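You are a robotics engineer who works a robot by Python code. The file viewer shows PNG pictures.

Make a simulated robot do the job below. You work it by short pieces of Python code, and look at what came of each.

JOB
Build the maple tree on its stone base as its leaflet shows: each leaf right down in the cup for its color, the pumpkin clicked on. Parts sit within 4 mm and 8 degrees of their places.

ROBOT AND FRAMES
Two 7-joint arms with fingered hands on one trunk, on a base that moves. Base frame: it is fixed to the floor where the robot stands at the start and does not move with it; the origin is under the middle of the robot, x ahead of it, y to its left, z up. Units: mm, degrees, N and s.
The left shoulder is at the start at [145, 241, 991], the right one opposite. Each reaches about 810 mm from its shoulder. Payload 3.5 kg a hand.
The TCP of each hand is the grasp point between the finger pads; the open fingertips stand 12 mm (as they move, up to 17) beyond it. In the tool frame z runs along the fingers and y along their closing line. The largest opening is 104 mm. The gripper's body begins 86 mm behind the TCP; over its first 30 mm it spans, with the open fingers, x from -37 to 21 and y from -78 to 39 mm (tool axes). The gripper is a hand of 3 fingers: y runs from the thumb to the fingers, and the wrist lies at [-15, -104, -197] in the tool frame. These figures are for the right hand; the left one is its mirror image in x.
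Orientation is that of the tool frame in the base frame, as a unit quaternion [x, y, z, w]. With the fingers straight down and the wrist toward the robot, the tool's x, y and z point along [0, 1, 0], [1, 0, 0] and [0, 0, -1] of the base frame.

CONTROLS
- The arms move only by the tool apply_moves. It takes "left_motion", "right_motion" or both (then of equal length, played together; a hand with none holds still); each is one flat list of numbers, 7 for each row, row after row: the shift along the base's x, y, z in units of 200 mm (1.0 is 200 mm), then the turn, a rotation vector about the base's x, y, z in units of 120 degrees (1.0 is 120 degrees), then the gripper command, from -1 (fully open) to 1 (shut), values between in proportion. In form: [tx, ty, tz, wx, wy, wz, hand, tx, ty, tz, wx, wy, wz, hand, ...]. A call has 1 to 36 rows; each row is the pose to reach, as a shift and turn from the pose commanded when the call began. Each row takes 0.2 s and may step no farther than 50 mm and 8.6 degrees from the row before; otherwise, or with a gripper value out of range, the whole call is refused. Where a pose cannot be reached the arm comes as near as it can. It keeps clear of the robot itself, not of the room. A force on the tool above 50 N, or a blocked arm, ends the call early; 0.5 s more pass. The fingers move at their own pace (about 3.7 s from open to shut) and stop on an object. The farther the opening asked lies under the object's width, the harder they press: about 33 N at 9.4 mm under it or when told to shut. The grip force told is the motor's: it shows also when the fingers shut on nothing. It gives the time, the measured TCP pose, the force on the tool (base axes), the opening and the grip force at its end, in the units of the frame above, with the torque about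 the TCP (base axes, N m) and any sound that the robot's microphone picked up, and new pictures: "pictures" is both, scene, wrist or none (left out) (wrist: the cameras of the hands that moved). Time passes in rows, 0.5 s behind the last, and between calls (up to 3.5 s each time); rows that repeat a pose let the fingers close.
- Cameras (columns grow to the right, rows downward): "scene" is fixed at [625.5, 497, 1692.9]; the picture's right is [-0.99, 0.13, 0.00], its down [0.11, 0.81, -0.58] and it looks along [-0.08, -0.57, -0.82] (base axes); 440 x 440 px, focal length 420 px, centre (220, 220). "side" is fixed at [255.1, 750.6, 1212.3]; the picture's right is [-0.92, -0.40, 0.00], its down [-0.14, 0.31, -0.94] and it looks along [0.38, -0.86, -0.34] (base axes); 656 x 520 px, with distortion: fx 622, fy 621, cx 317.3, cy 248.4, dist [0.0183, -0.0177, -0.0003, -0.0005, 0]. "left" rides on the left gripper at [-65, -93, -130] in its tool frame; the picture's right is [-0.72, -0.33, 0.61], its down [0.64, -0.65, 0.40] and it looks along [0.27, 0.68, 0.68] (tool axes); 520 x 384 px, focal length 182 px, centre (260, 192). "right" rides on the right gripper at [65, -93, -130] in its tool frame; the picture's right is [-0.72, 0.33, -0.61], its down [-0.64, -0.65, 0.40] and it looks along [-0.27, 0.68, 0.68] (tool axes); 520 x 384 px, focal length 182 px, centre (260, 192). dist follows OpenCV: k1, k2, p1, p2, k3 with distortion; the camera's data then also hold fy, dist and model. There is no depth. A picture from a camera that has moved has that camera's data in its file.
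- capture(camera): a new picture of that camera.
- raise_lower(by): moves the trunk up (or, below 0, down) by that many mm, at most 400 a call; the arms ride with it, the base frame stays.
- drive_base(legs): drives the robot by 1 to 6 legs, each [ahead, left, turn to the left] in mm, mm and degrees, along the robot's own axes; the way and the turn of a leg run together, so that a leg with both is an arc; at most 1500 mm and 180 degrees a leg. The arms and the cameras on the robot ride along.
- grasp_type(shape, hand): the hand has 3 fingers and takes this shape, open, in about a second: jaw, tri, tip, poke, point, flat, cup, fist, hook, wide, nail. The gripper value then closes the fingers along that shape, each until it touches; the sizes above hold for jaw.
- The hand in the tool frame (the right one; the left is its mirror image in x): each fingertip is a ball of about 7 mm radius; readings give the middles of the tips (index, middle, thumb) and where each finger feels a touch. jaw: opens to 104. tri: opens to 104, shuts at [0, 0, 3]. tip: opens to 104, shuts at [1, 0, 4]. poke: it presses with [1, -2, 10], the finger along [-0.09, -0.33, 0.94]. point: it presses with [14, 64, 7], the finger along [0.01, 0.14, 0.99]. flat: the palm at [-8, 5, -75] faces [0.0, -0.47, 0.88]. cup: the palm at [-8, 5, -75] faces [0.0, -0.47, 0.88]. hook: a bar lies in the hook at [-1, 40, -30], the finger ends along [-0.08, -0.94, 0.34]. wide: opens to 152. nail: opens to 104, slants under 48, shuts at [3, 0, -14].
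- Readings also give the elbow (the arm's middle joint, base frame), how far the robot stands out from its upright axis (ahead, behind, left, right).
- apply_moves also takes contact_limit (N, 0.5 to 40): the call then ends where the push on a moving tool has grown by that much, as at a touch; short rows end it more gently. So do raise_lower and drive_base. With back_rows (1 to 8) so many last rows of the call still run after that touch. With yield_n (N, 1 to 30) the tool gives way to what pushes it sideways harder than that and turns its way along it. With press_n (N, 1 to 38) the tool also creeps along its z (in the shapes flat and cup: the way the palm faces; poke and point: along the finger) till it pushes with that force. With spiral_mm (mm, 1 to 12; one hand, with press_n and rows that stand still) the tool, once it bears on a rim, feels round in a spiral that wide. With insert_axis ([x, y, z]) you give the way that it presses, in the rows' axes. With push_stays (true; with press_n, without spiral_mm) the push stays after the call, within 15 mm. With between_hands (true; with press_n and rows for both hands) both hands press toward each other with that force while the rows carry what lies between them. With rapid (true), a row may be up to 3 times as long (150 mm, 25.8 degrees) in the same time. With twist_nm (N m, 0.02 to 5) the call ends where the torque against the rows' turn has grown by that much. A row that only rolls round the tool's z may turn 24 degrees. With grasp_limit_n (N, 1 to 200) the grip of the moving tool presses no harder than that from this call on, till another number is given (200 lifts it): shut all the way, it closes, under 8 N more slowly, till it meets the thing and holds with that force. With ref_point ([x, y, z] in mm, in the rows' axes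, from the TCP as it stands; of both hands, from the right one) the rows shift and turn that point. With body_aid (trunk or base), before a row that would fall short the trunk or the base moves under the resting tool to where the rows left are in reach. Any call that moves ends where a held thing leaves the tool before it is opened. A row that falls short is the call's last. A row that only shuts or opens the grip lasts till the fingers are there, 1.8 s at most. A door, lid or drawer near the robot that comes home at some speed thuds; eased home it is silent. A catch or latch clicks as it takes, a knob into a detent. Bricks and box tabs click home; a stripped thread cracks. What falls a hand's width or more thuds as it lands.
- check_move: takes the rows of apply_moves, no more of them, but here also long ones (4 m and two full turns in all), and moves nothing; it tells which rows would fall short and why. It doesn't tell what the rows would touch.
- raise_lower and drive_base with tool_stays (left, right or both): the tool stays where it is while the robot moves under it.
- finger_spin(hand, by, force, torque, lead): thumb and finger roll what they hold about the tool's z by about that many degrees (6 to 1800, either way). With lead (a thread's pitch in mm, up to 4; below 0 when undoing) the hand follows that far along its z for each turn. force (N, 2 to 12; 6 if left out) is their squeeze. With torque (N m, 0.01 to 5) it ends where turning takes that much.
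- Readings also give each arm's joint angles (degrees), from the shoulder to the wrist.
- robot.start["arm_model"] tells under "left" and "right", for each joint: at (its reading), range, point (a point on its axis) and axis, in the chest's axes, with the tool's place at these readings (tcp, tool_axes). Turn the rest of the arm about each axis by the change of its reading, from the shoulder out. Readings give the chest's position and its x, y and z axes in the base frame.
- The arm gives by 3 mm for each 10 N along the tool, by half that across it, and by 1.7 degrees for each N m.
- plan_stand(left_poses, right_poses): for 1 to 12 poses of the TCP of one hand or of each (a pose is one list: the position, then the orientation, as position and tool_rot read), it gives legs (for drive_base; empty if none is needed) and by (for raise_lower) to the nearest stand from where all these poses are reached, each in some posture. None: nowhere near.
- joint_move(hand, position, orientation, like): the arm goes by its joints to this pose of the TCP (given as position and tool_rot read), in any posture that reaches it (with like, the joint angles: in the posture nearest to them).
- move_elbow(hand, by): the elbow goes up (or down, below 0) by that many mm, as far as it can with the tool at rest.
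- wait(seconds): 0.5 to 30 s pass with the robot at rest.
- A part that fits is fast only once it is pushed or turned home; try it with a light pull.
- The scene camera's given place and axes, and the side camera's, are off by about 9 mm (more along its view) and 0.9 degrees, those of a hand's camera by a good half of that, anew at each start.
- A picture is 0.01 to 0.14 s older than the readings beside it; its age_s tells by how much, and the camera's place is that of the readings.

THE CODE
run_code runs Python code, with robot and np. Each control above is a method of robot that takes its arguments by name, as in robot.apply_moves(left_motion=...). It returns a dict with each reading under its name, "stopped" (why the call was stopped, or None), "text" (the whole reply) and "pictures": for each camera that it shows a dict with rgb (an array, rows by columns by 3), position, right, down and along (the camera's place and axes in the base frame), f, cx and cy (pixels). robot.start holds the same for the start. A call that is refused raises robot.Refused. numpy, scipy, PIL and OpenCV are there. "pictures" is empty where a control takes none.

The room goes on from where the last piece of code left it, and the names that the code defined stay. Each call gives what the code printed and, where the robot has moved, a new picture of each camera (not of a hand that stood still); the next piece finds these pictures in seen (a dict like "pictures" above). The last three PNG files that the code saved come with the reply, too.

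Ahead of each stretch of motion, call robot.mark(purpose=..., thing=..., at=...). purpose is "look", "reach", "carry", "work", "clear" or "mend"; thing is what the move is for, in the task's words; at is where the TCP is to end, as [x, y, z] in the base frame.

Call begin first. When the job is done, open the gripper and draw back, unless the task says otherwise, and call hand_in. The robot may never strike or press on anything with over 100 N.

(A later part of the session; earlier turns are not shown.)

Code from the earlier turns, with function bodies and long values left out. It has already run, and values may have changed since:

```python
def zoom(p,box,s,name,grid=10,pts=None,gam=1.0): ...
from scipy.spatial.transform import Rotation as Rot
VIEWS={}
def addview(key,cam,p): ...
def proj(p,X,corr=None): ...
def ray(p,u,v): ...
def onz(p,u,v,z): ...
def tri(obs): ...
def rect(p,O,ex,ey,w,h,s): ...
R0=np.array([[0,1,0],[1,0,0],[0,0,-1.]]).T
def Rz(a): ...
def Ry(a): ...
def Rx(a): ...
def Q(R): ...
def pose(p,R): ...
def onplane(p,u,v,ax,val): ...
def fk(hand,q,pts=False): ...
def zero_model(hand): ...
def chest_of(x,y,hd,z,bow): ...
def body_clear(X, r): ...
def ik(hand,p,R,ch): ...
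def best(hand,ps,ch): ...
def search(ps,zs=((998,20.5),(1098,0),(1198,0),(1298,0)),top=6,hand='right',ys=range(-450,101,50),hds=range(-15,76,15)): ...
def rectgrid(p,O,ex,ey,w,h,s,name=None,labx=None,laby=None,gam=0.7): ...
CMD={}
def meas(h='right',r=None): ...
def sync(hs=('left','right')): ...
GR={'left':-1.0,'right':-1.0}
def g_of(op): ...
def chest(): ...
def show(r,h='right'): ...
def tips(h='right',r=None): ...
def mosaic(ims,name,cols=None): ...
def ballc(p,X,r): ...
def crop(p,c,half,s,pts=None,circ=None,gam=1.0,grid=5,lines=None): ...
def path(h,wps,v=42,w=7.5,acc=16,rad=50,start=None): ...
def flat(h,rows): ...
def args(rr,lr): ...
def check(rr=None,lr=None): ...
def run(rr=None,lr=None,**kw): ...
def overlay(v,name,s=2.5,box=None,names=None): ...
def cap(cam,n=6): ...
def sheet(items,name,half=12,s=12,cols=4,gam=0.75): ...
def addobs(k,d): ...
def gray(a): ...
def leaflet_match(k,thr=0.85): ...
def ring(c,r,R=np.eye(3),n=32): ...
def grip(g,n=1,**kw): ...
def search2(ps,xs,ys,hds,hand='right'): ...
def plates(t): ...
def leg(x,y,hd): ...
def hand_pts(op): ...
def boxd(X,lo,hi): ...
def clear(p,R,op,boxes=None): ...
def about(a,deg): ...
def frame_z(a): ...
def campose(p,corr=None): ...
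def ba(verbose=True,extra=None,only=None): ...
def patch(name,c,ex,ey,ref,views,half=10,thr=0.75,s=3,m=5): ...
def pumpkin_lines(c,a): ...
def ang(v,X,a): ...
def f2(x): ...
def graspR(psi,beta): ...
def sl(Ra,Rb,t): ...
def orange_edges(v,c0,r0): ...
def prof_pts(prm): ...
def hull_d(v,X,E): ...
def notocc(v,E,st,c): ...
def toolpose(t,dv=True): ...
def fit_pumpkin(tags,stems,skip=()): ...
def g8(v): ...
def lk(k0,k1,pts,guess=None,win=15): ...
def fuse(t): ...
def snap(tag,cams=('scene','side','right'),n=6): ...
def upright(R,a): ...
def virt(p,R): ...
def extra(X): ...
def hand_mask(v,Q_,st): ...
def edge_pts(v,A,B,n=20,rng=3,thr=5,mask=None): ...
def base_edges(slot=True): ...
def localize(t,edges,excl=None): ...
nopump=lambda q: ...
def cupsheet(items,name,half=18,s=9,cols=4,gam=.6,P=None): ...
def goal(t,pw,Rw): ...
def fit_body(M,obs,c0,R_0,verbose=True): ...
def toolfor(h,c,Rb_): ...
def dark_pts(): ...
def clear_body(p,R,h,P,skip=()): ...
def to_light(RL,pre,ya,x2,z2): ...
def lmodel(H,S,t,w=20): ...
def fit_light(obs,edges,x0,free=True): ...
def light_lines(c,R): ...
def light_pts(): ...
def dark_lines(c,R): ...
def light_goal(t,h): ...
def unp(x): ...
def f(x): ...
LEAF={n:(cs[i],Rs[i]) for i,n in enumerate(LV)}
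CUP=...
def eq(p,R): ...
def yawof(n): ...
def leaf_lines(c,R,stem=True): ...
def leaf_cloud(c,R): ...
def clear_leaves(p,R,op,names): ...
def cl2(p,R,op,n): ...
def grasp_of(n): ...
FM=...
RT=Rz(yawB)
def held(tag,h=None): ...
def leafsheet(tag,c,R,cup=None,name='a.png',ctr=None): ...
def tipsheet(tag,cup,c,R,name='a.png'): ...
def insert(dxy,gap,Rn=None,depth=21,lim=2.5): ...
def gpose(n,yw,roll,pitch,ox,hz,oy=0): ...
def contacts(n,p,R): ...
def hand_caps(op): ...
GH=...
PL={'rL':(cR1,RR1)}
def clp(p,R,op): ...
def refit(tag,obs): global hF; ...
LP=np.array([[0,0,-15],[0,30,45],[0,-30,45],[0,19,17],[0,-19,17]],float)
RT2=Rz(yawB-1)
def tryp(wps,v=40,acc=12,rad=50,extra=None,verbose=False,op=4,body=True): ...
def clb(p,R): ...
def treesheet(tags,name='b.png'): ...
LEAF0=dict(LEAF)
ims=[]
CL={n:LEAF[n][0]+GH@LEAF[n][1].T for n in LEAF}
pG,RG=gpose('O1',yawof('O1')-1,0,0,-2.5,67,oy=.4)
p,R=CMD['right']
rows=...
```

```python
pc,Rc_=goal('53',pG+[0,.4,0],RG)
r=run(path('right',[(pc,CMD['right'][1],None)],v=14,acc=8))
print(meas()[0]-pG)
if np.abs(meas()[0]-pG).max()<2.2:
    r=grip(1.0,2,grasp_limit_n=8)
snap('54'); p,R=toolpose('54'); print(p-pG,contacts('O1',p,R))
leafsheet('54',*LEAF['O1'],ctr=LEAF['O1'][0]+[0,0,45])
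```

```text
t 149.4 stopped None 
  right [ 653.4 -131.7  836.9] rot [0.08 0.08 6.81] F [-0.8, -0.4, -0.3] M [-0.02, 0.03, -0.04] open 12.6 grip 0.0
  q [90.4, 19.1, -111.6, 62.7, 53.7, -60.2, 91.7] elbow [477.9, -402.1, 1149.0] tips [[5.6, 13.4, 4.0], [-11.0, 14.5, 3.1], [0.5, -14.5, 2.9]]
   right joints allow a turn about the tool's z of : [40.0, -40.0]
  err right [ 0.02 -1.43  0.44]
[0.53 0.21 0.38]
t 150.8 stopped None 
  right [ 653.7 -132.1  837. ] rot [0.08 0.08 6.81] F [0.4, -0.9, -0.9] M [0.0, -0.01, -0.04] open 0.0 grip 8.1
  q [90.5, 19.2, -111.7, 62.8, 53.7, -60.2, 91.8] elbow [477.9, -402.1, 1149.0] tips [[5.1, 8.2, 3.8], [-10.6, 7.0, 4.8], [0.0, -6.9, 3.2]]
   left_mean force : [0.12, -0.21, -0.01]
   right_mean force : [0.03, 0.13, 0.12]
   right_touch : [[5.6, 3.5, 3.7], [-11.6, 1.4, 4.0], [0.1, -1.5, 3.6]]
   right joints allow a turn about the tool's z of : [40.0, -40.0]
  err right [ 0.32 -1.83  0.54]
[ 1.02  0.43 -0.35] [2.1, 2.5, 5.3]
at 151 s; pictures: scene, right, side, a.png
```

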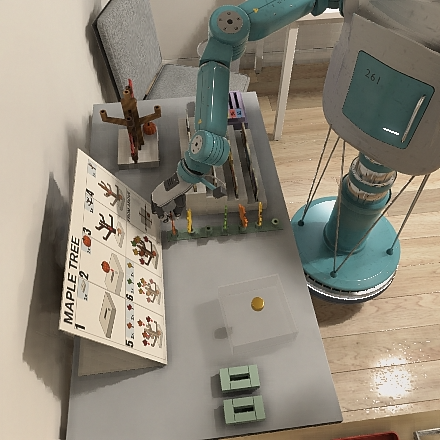

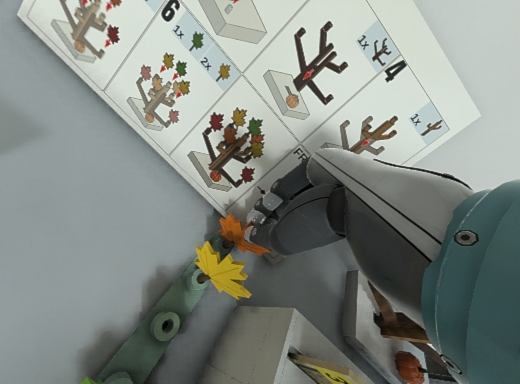

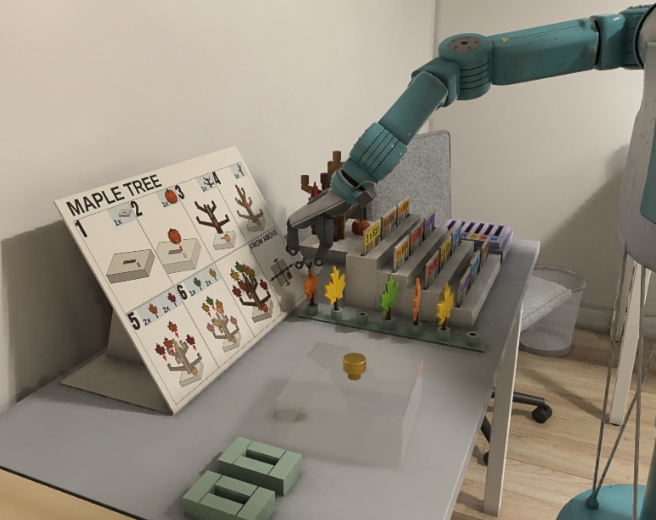

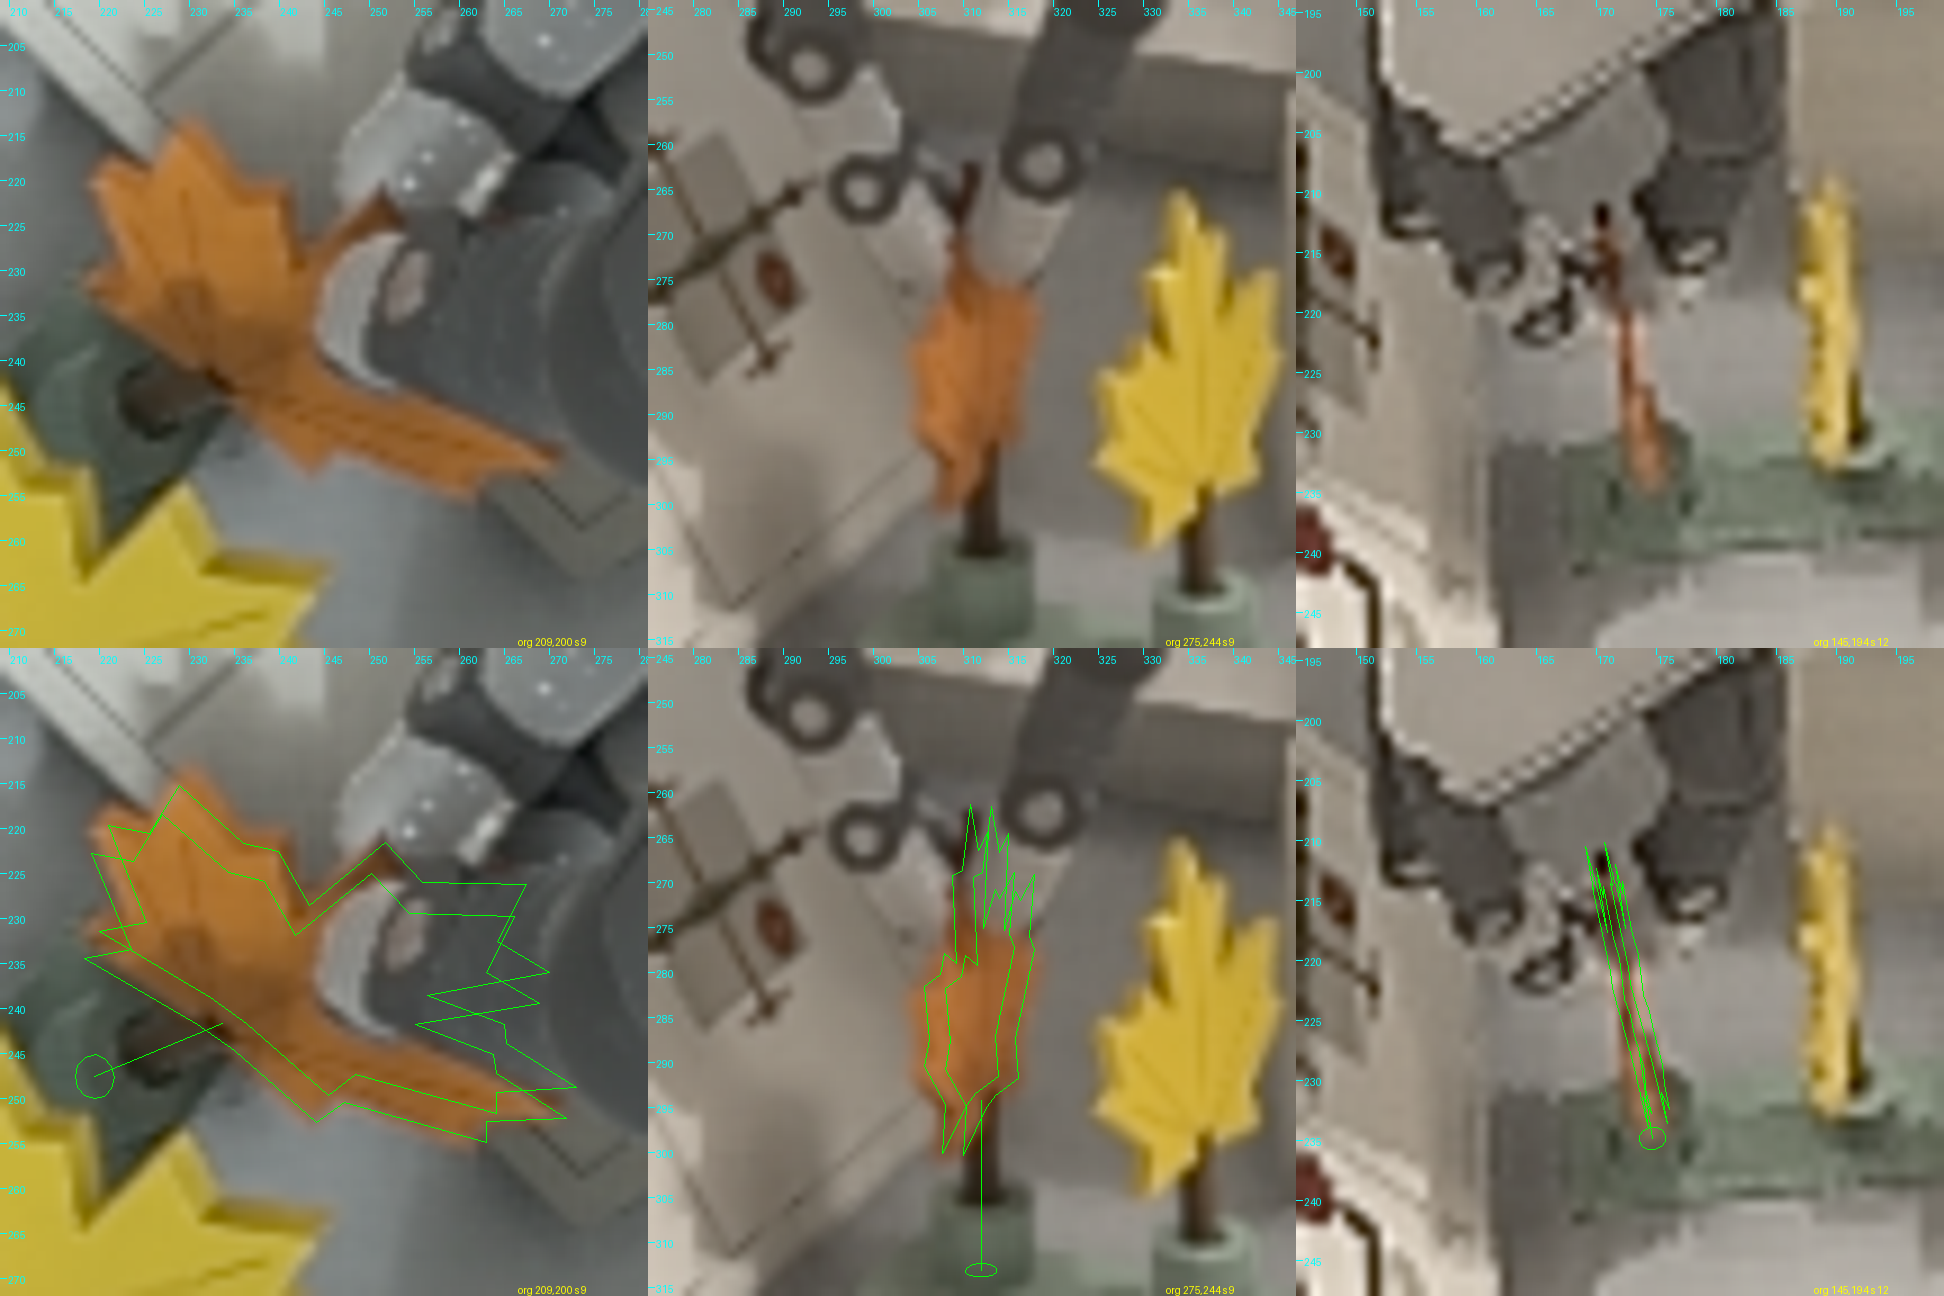

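```python
FM['o']=[0,0,0]
c,Rl=refit('54',{'right':{'A':(228.3,215.0),'B':(218.6,220.2),'C':(217.5,232.6),'A2':(271.2,251.3),'B2':(261.2,255.3),'C2':(243.5,252.6),'o':(224.5,245.6)},'side':{'tip':(311,261.8),'o':(312,304.9)}})
# expect the pinch to settle at ~3 deg
piv=c+Rl@[0,0,63]; Rn=Rl@Ry(1.0); p,R=toolpose('54'); hF=((piv-Rn@[0,0,63]-p)@R,R.T@Rn)
pH,RH=toolfor(hF,CUP['oF']+[0,0,15+7],RT2); print(pH,Rot.from_matrix(RH@R0.T).as_euler('ZYX',degrees=True))
def lift_then(wps,rad,v=38,acc=12,lean=.02):
    p,R=CMD['right']; first=[(p+[lean*z,0,z],R,1.0) for z in(3,9,17,28)]
    q=first[-1][0]
    rest=path('right',wps,v=v,acc=acc,rad=rad,start=(q-[0,0,6],R))[1:]
    return first+rest
def rep(rows,op=4,body=True,extra=None):
    for q in rows: print(q[0].round(0),clear(q[0],q[1],op)[0],clp(q[0],q[1],op),(clear_body(q[0],q[1],hF,LP),clb(q[0],q[1])) if body else '')
    r=robot.check_move(**args(rows+(extra or []),None)); print(len(rows),r['text'].split('\n')[0][:260])
p,R=CMD['right']
rows=lift_then([(p+[2,0,125],R,None),((705,-265,1035),sl(R,RH,.6),None),(pH+[0,20,48],RH,None),(pH,RH,None)],rad=[40,80,35])
rep(rows,extra=[(pH-[0,0,26],RH,1.0)])
```

```text
body [ 652.3  -132.57  770.24] euler zyx [4.64 1.4  0.11] res [-1.1  0.1  0.4 -0.1  0.4  0.2 -0.   0.4  0.7 -0.4 -0.3  0.1 -0.3 -0.4 -0.2 -0.1  0.3  0.2]
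[ 813.8  -462.14 1000.21] [ 0.3  -2.21 -0.32]
[ 653. -130.  839.] (-7.5, 'leaves', 6) (161.4, 'rL') ((-6.0, 'leaves'), (183.7, 'rL'))
[ 654. -130.  845.] (-7.5, 'leaves', 6) (162.2, 'rL') ((-6.0, 'leaves'), (181.6, 'rL'))
[ 654. -130.  853.] (-6.5, 'leaves', 0) (163.5, 'rL') ((-6.0, 'leaves'), (179.2, 'rL'))
[ 654. -130.  864.] (4.2, 'leaves', 3) (165.9, 'rL') ((-6.0, 'leaves'), (176.3, 'rL'))
[ 654. -130.  882.] (21.8, 'leaves', 3) (171.0, 'rL') ((-6.0, 'leaves'), (173.1, 'rL'))
[ 655. -130.  911.] (50.4, 'leaves', 3) (177.8, 'rL') ((-6.0, 'leaves'), (171.6, 'rL'))
[ 657. -134.  947.] (72.0, 'leaflet3', 5) (181.2, 'rL') ((10.7, 'leaves'), (168.3, 'rL'))
[ 665. -156.  975.] (79.7, 'leaflet4', 5) (167.6, 'rL') ((38.7, 'leaves'), (151.1, 'rL'))
[ 676. -186.  992.] (78.0, 'leaflet4', 5) (146.4, 'rL') ((60.7, 'leaves'), (127.7, 'rL'))
[ 687. -217. 1008.] (79.6, 'leaflet5', 5) (130.6, 'rL') ((62.2, 'leaflet2'), (106.4, 'rL'))
[ 701. -248. 1021.] (80.3, 'leaflet5', 5) (118.1, 'rL') ((67.1, 'leaflet3'), (82.7, 'rL'))
[ 717. -280. 1031.] (91.1, 'leaflet5', 2) (105.1, 'rL') ((76.4, 'leaflet3'), (59.4, 'rL'))
[ 734. -311. 1038.] (103.0, 'leaflet5', 1) (98.5, 'rL') ((69.3, 'dtop'), (39.5, 'rL'))
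[ 753. -342. 1041.] (98.8, 'dtop', 3) (99.0, 'rL') ((42.4, 'dtop'), (31.3, 'rL'))
[ 772. -374. 1043.] (91.1, 'ltop', 3) (106.4, 'rL') ((30.0, 'dtop'), (50.4, 'rL'))
[ 791. -405. 1045.] (80.2, 'ltop', 6) (123.8, 'rL') ((42.0, 'ltop'), (78.1, 'rL'))
[ 809. -436. 1042.] (72.1, 'ltop', 6) (143.2, 'rL') ((44.4, 'larms'), (103.1, 'rL'))
[ 814. -453. 1022.] (56.7, 'ltop', 6) (140.0, 'rL') ((21.8, 'larms'), (108.9, 'rL'))
[ 814. -460. 1006.] (46.1, 'ltop', 6) (132.4, 'rL') ((5.9, 'larms'), (108.1, 'rL'))
[ 814. -462. 1000.] (43.0, 'ltop', 6) (130.0, 'rL') ((0.3, 'larms'), (106.4, 'rR'))
20 every row is in reach
at 151 s; pictures: scene, side
```

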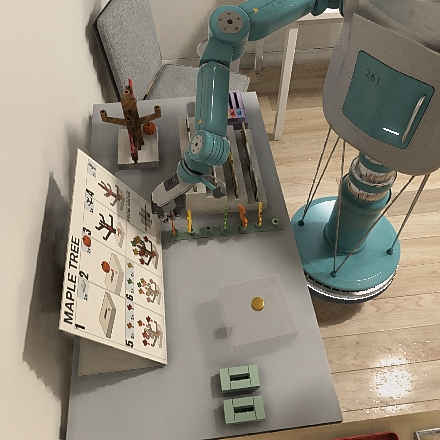

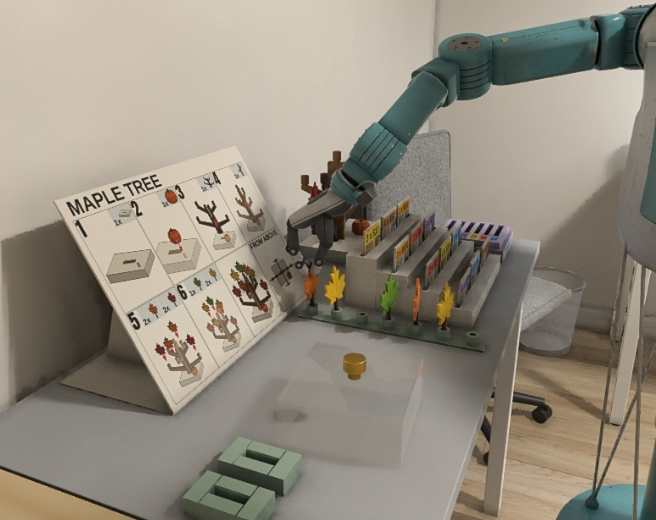

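```python
robot.mark(purpose='carry',thing='orange leaf',at=[float(x) for x in (pH-[0,0,25]).round(0)])
r=run(rows); snap('55'); c,Rl=held('55'); print(c+Rl@[0,0,-15]-CUP['oF'],Rot.from_matrix(Rl).as_euler('ZYX',degrees=True))
leafsheet('55',c,Rl,'oF',ctr=c+[0,0,30]); tipsheet('55','oF',c,Rl,'b.png')
```

```text
t 155.3 stopped None 
  right [ 812.9 -463.  1000.2] rot [ 0.   -2.11  0.49] F [-0.5, -0.2, 0.3] M [-0.01, 0.02, 0.02] open 0.0 grip 7.8
  q [110.5, 64.4, -110.1, 70.4, 68.9, -55.4, 49.9] elbow [470.1, -635.5, 1217.7] tips [[5.1, 8.2, 3.8], [-10.6, 7.0, 4.8], [0.0, -6.9, 3.2]]
   right_touch : [[6.9, 2.4, 4.2], [-11.6, 1.7, 3.9], [0.2, -1.6, 2.8]]
   right joints allow a turn about the tool's z of : [70.0, -60.0]
  err right [-0.9  -0.86 -0.01]
[-0.86 -0.41  7.12] [-1.5   0.16  0.19]
right cup [215.4 249.3] end [217.9 248.8]
side cup [305.  175.5] end [305.4 172.2]
scene cup [103.  111.6] end [102.8 109.5]
at 155 s; pictures: scene, right, side, a.png, b.png
```

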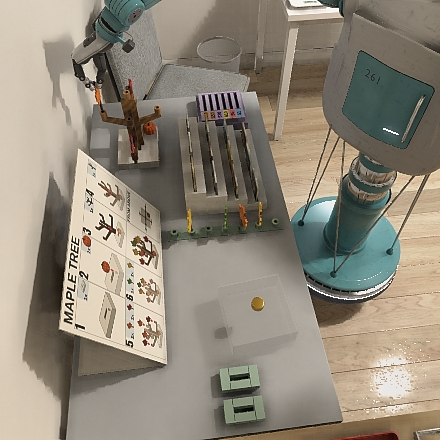

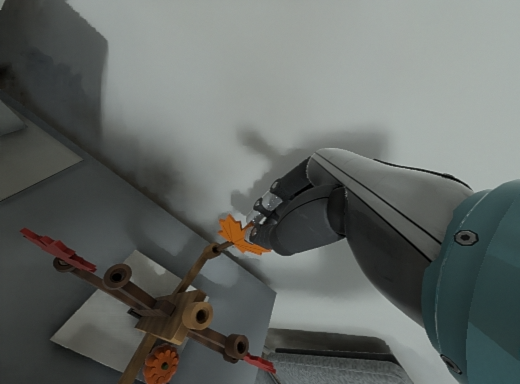

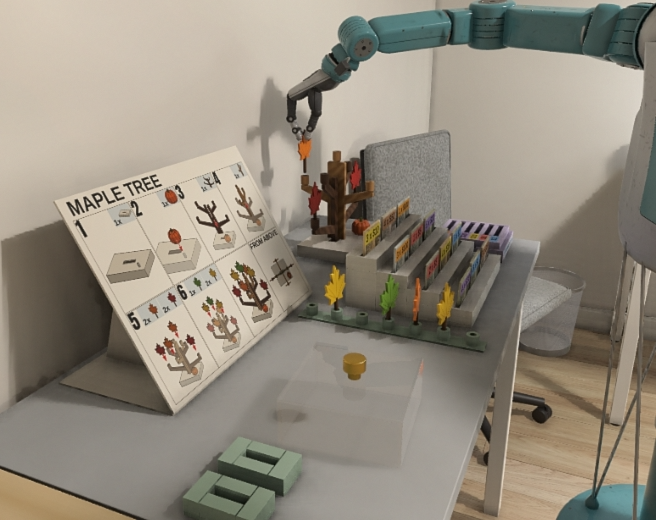

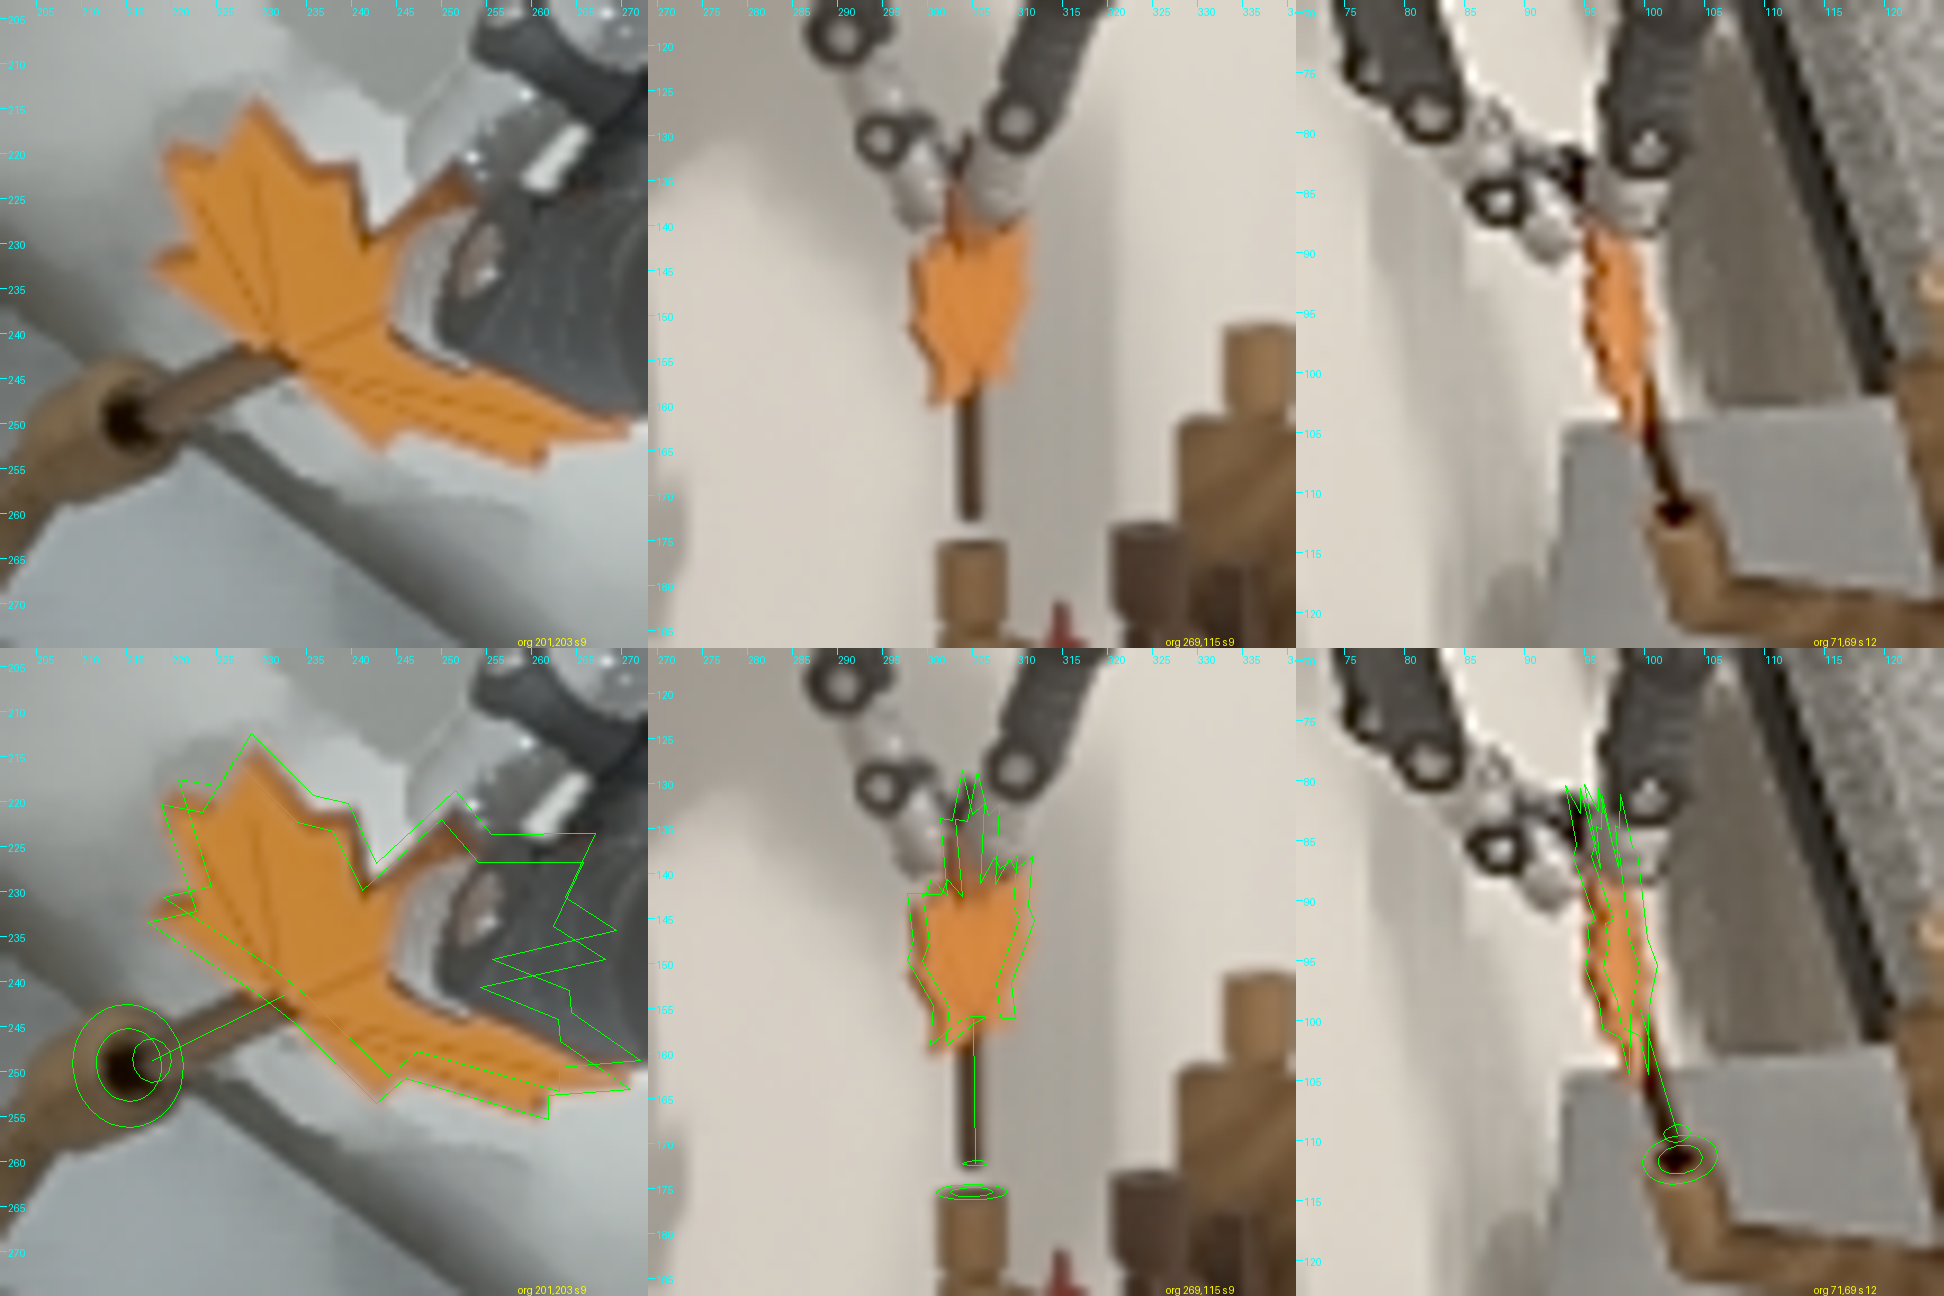

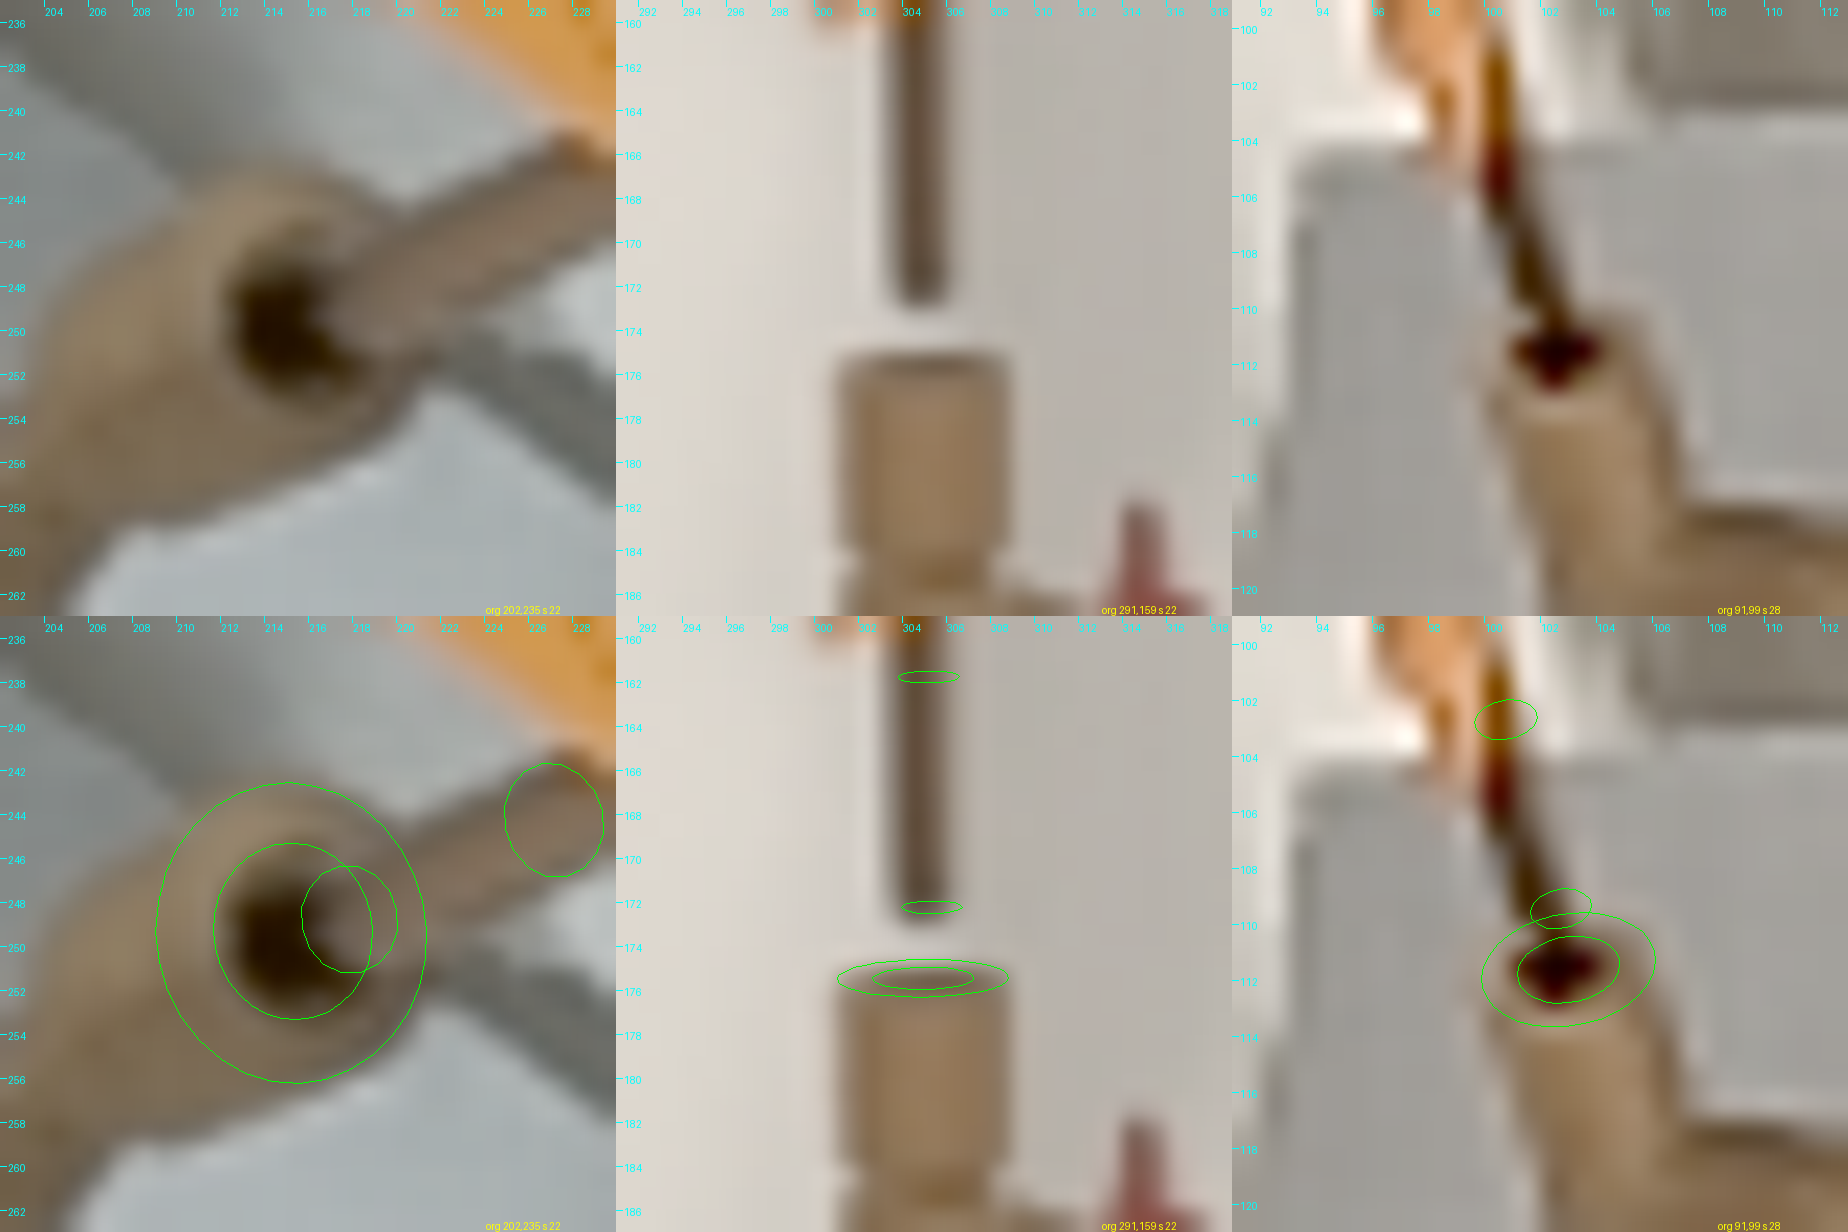

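```python
e_=tri({'right55':(218.4,248.5),'side55':(304.85,172.6)}); c_=tri({'right55':(215.3,249.1),'side55':(305.0,175.5)}); d=e_-c_; print(e_,c_,d)
c,Rl=refit('55',{'right':{'end':(218.2,248.6),'A':(228.3,215.6),'B':(218.8,220.6),'C':(217.5,233),'A2':(271.2,251.6),'B2':(261,255.3),'C2':(243.5,253.2)},'side':{'tip':(304.4,129.4),'end':(304.85,172.6)}})
assert np.hypot(d[0],d[1])<2.5
r=insert(-0.8*d[:2],d[2],depth=18)
snap('56'); c,Rl=held('56'); print(c-CUP['oF'],Rot.from_matrix(Rl).as_euler('ZYX',degrees=True))
leafsheet('56',c,Rl,'oF'); treesheet(['55','56'])
```

```text
[ 814.27 -464.32  918.29] [ 813.75 -463.04  912.27] [ 0.51 -1.28  6.02]
body [ 813.9  -464.13  933.15] euler zyx [-1.3   0.12  0.62] res [-0.2 -0.1 -0.6 -0.1  0.5 -0.1  0.4  0.3 -0.1  0.1  0.7 -0.2 -0.5 -0.1  0.2 -0.   0.2  0.1]
end tri [ 814.09 -464.12  918.31] fit [ 813.87 -463.97  918.15]
t 157.2 stopped None 
  right [ 813.6 -461.6  977.2] rot [-0.16 -2.11  0.49] F [-1.1, 0.9, -0.2] M [0.01, -0.01, 0.01] open 0.0 grip 7.9
  q [107.4, 64.2, -110.2, 70.3, 67.6, -52.7, 51.9] elbow [474.5, -634.0, 1208.2] tips [[5.1, 8.2, 3.8], [-10.6, 7.0, 4.8], [0.0, -6.9, 3.2]]
   right_touch : [[6.6, 3.1, 4.4], [-10.9, 1.3, 3.8], [-0.1, -1.1, 3.4]]
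   right joints allow a turn about the tool's z of : [70.0, -60.0]
  err right [ 0.21 -0.48  1.01]
[-0.14 -0.76 -2.7 ] [-1.41  0.17  0.53]
at 157 s; pictures: scene, right, side, a.png, b.png
```

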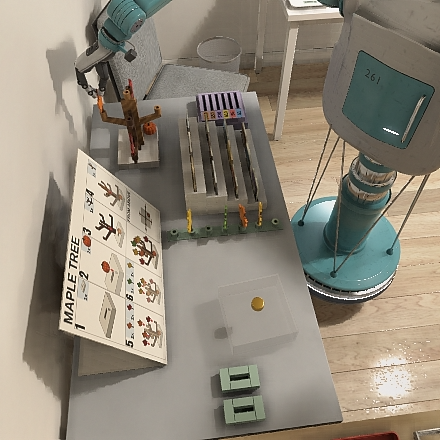

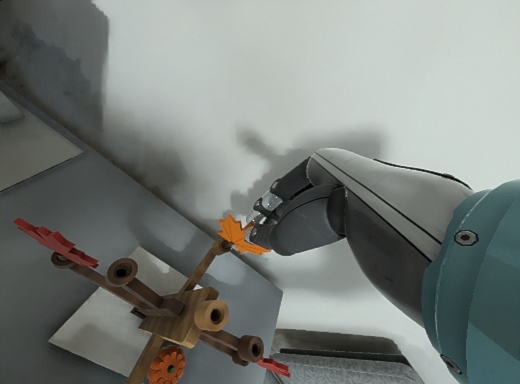

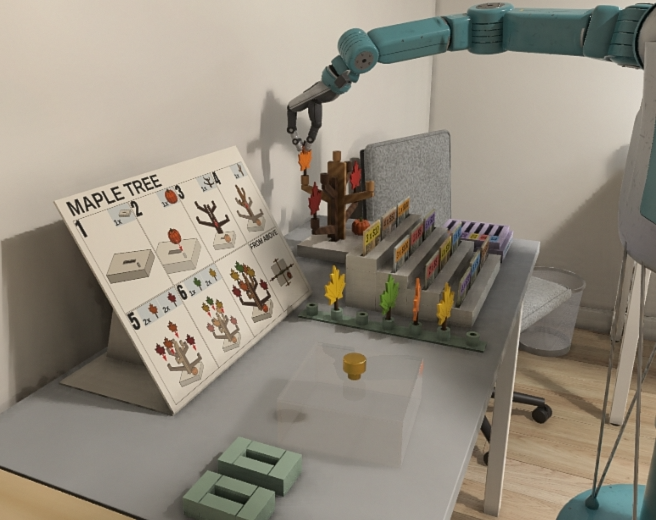

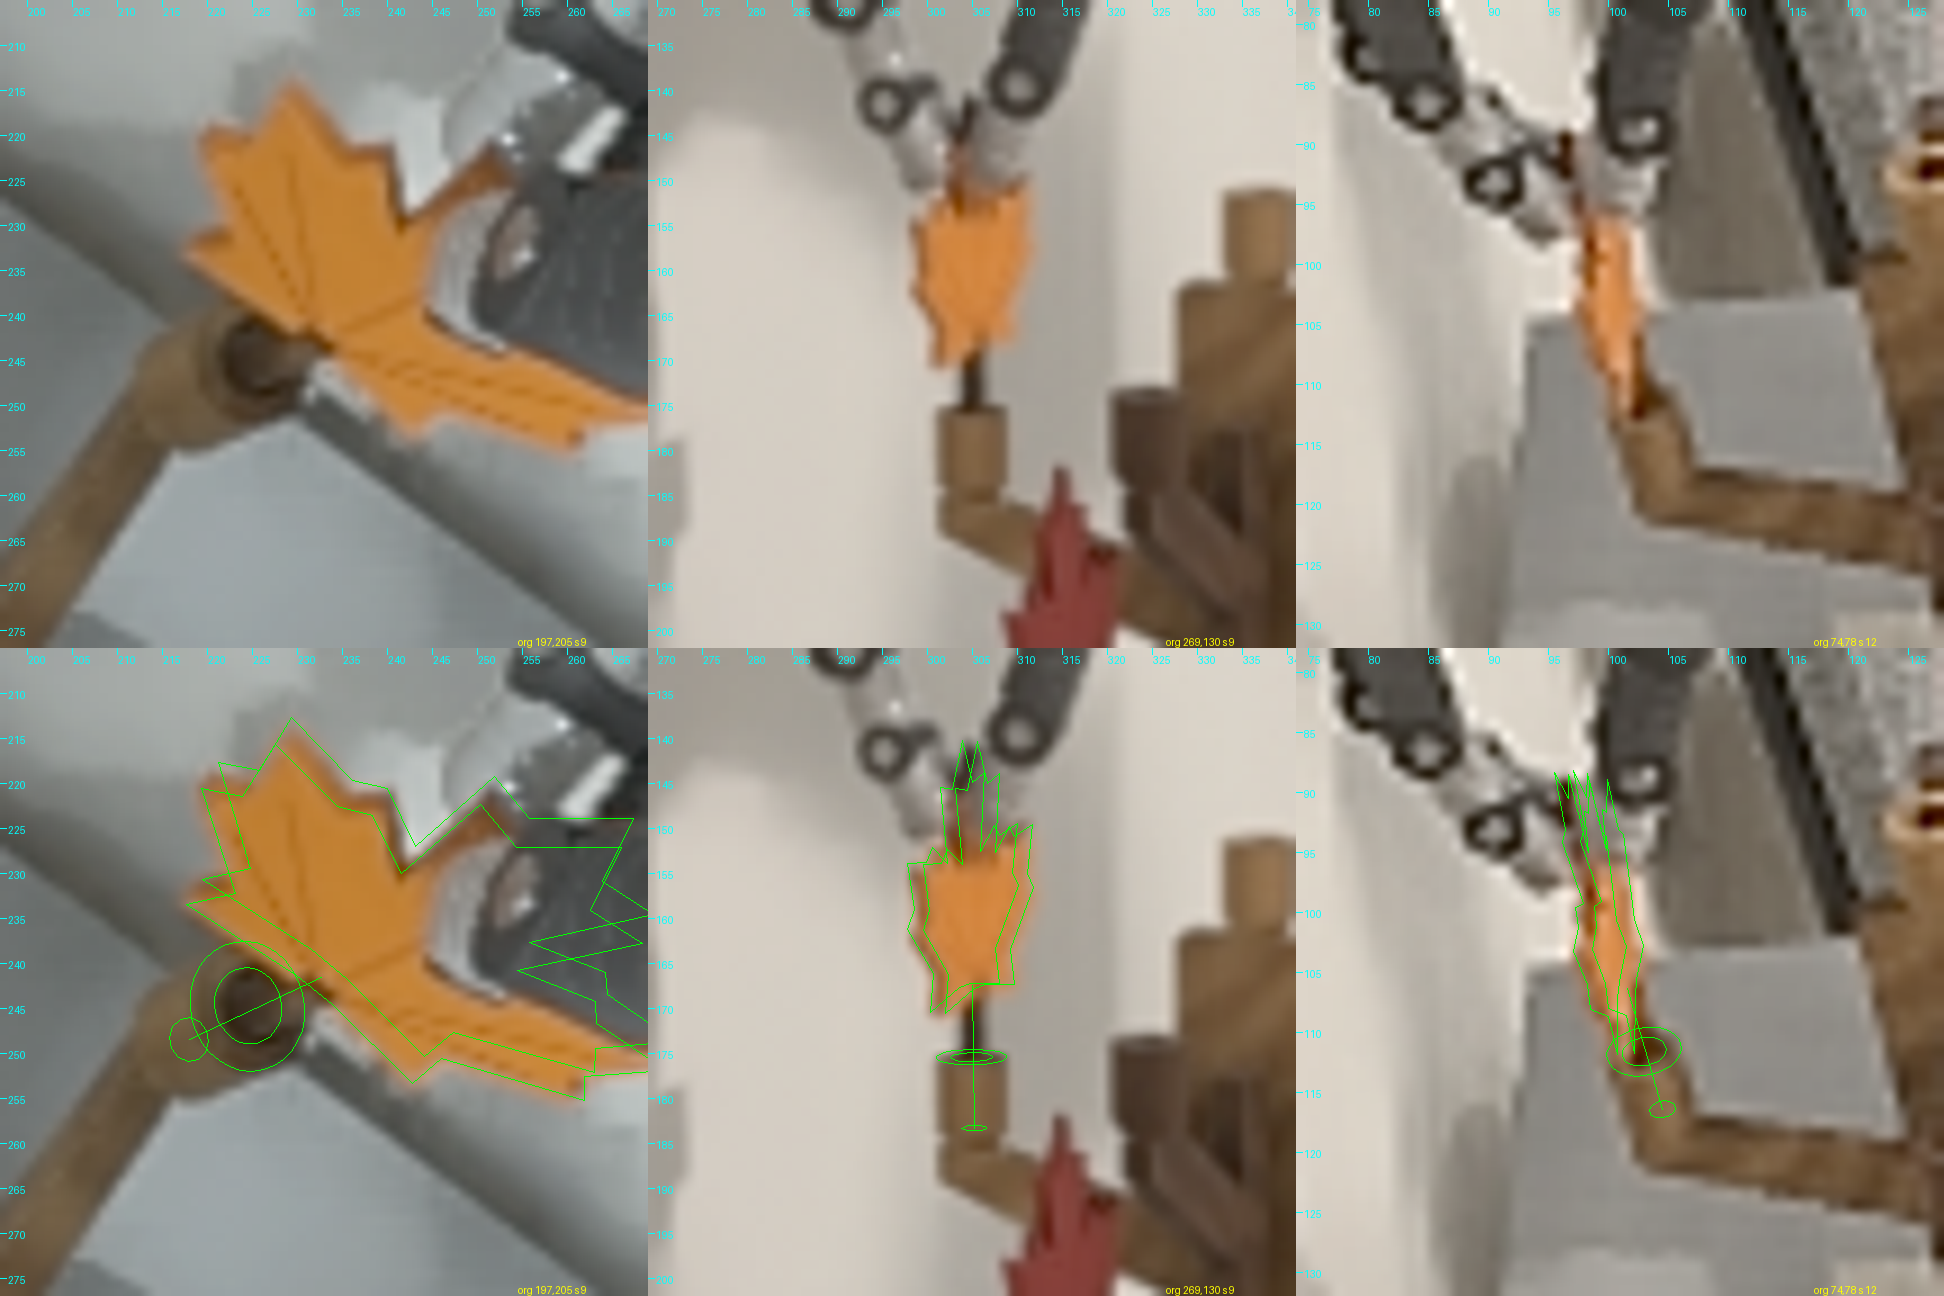

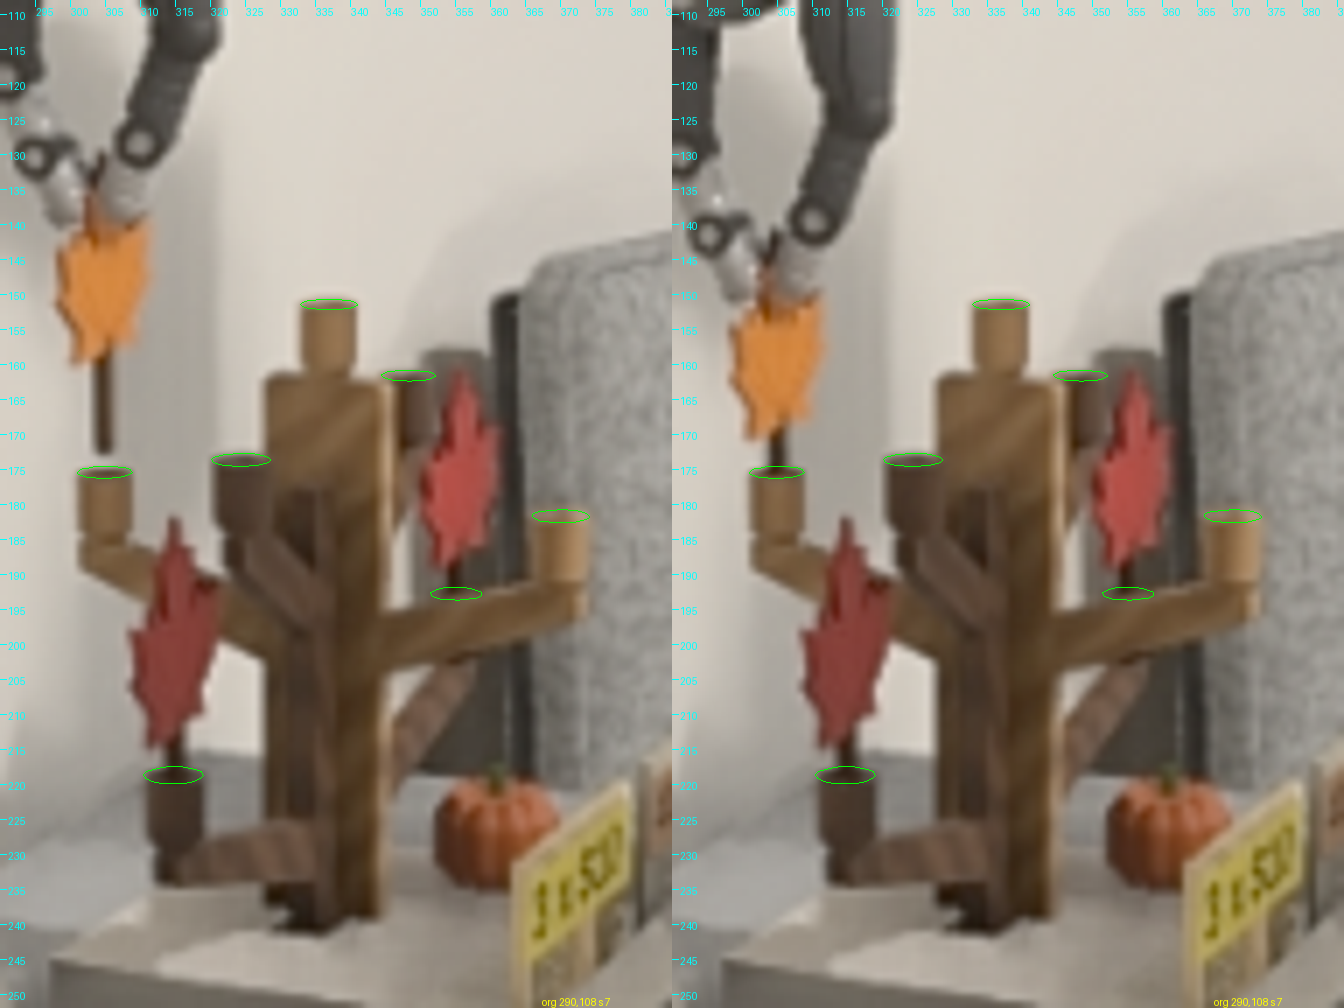

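```python
robot.mark(purpose='clear',thing='orange leaf',at=[float(x) for x in CMD['right'][0].round(0)])
r=grip(g_of(14),1); snap('57'); PL['oF']=(CUP['oF']+[0,0,-3.3],RT); leafsheet('57',*PL['oF'],'oF',ctr=CUP['oF']+[0,0,30])
pG,RG=gpose('O2',yawof('O2')-1,0,-6.5,-2.5,67,oy=.6); print(pG,contacts('O2',pG,RG),cl2(pG,RG,13,'G'),cl2(pG,RG,13,'Y2'))
p,R=CMD['right']
rows=path('right',[(p+[0,0,62],R,None),((690,-330,1015),sl(R,RG,.4),None),(pG+[0,0,78],RG,None),(pG+[0,0,29],RG,None)],v=42,acc=14,rad=[24,80,35])
rep(rows,13,False,[(pG,RG,GR['right'])])
```

```text
t 158.6 stopped None 
  right [ 813.5 -461.7  977.2] rot [ 0.   -2.11  0.49] F [-0.1, -0.9, -0.5] M [0.02, 0.01, 0.0] open 10.2 grip 0.0
  q [107.4, 64.2, -110.2, 70.3, 67.6, -52.7, 52.0] elbow [474.5, -634.0, 1208.2] tips [[5.6, 14.0, 4.8], [-11.4, 13.8, 4.0], [-0.5, -15.6, 3.2]]
   left_mean force : [-0.02, -0.03, 0.07]
   right_mean force : [-0.09, 0.13, 0.06]
   right joints allow a turn about the tool's z of : [70.0, -60.0]
  err right [ 0.11 -0.58  1.01]
[ 472.91 -128.68  836.52] [2.6, 2.4, 6.1] 6.9410115334696805 6.973866473165895
[ 813. -461.  984.] (30.6, 'ltop', 6) (4.5, 'oF') 
[ 813. -461. 1005.] (41.7, 'ltop', 6) (11.0, 'oF') 
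[ 805. -452. 1035.] (59.7, 'ltop', 6) (34.2, 'oF') 
[ 777. -422. 1031.] (56.4, 'ltop', 6) (46.1, 'oF') 
[ 748. -392. 1026.] (64.3, 'ltop', 3) (73.8, 'oF') 
[ 720. -362. 1020.] (73.3, 'dtop', 3) (79.0, 'rL') 
[ 691. -333. 1012.] (79.6, 'dtop', 3) (76.9, 'rL') 
[ 662. -305. 1001.] (100.8, 'dtop', 3) (89.5, 'rL') 
[ 633. -277.  989.] (93.5, 'note3', 6) (112.8, 'rL') 
[ 604. -250.  975.] (75.5, 'note3', 6) (137.1, 'rL') 
[ 575. -223.  962.] (63.6, 'note3', 3) (162.6, 'rL') 
[ 546. -197.  948.] (53.5, 'note3', 3) (191.9, 'rL') 
[ 517. -170.  935.] (61.0, 'note3', 3) (225.1, 'rL') 
[ 488. -143.  921.] (59.6, 'leaves', 6) (260.2, 'rL') 
[ 473. -129.  894.] (33.1, 'leaves', 6) (277.5, 'rL') 
[ 473. -129.  873.] (11.8, 'leaves', 6) (276.8, 'rL') 
[ 473. -129.  866.] (4.3, 'leaves', 6) (276.8, 'rL') 
17 every row is in reach
at 159 s; pictures: scene, right, side, a.png
```

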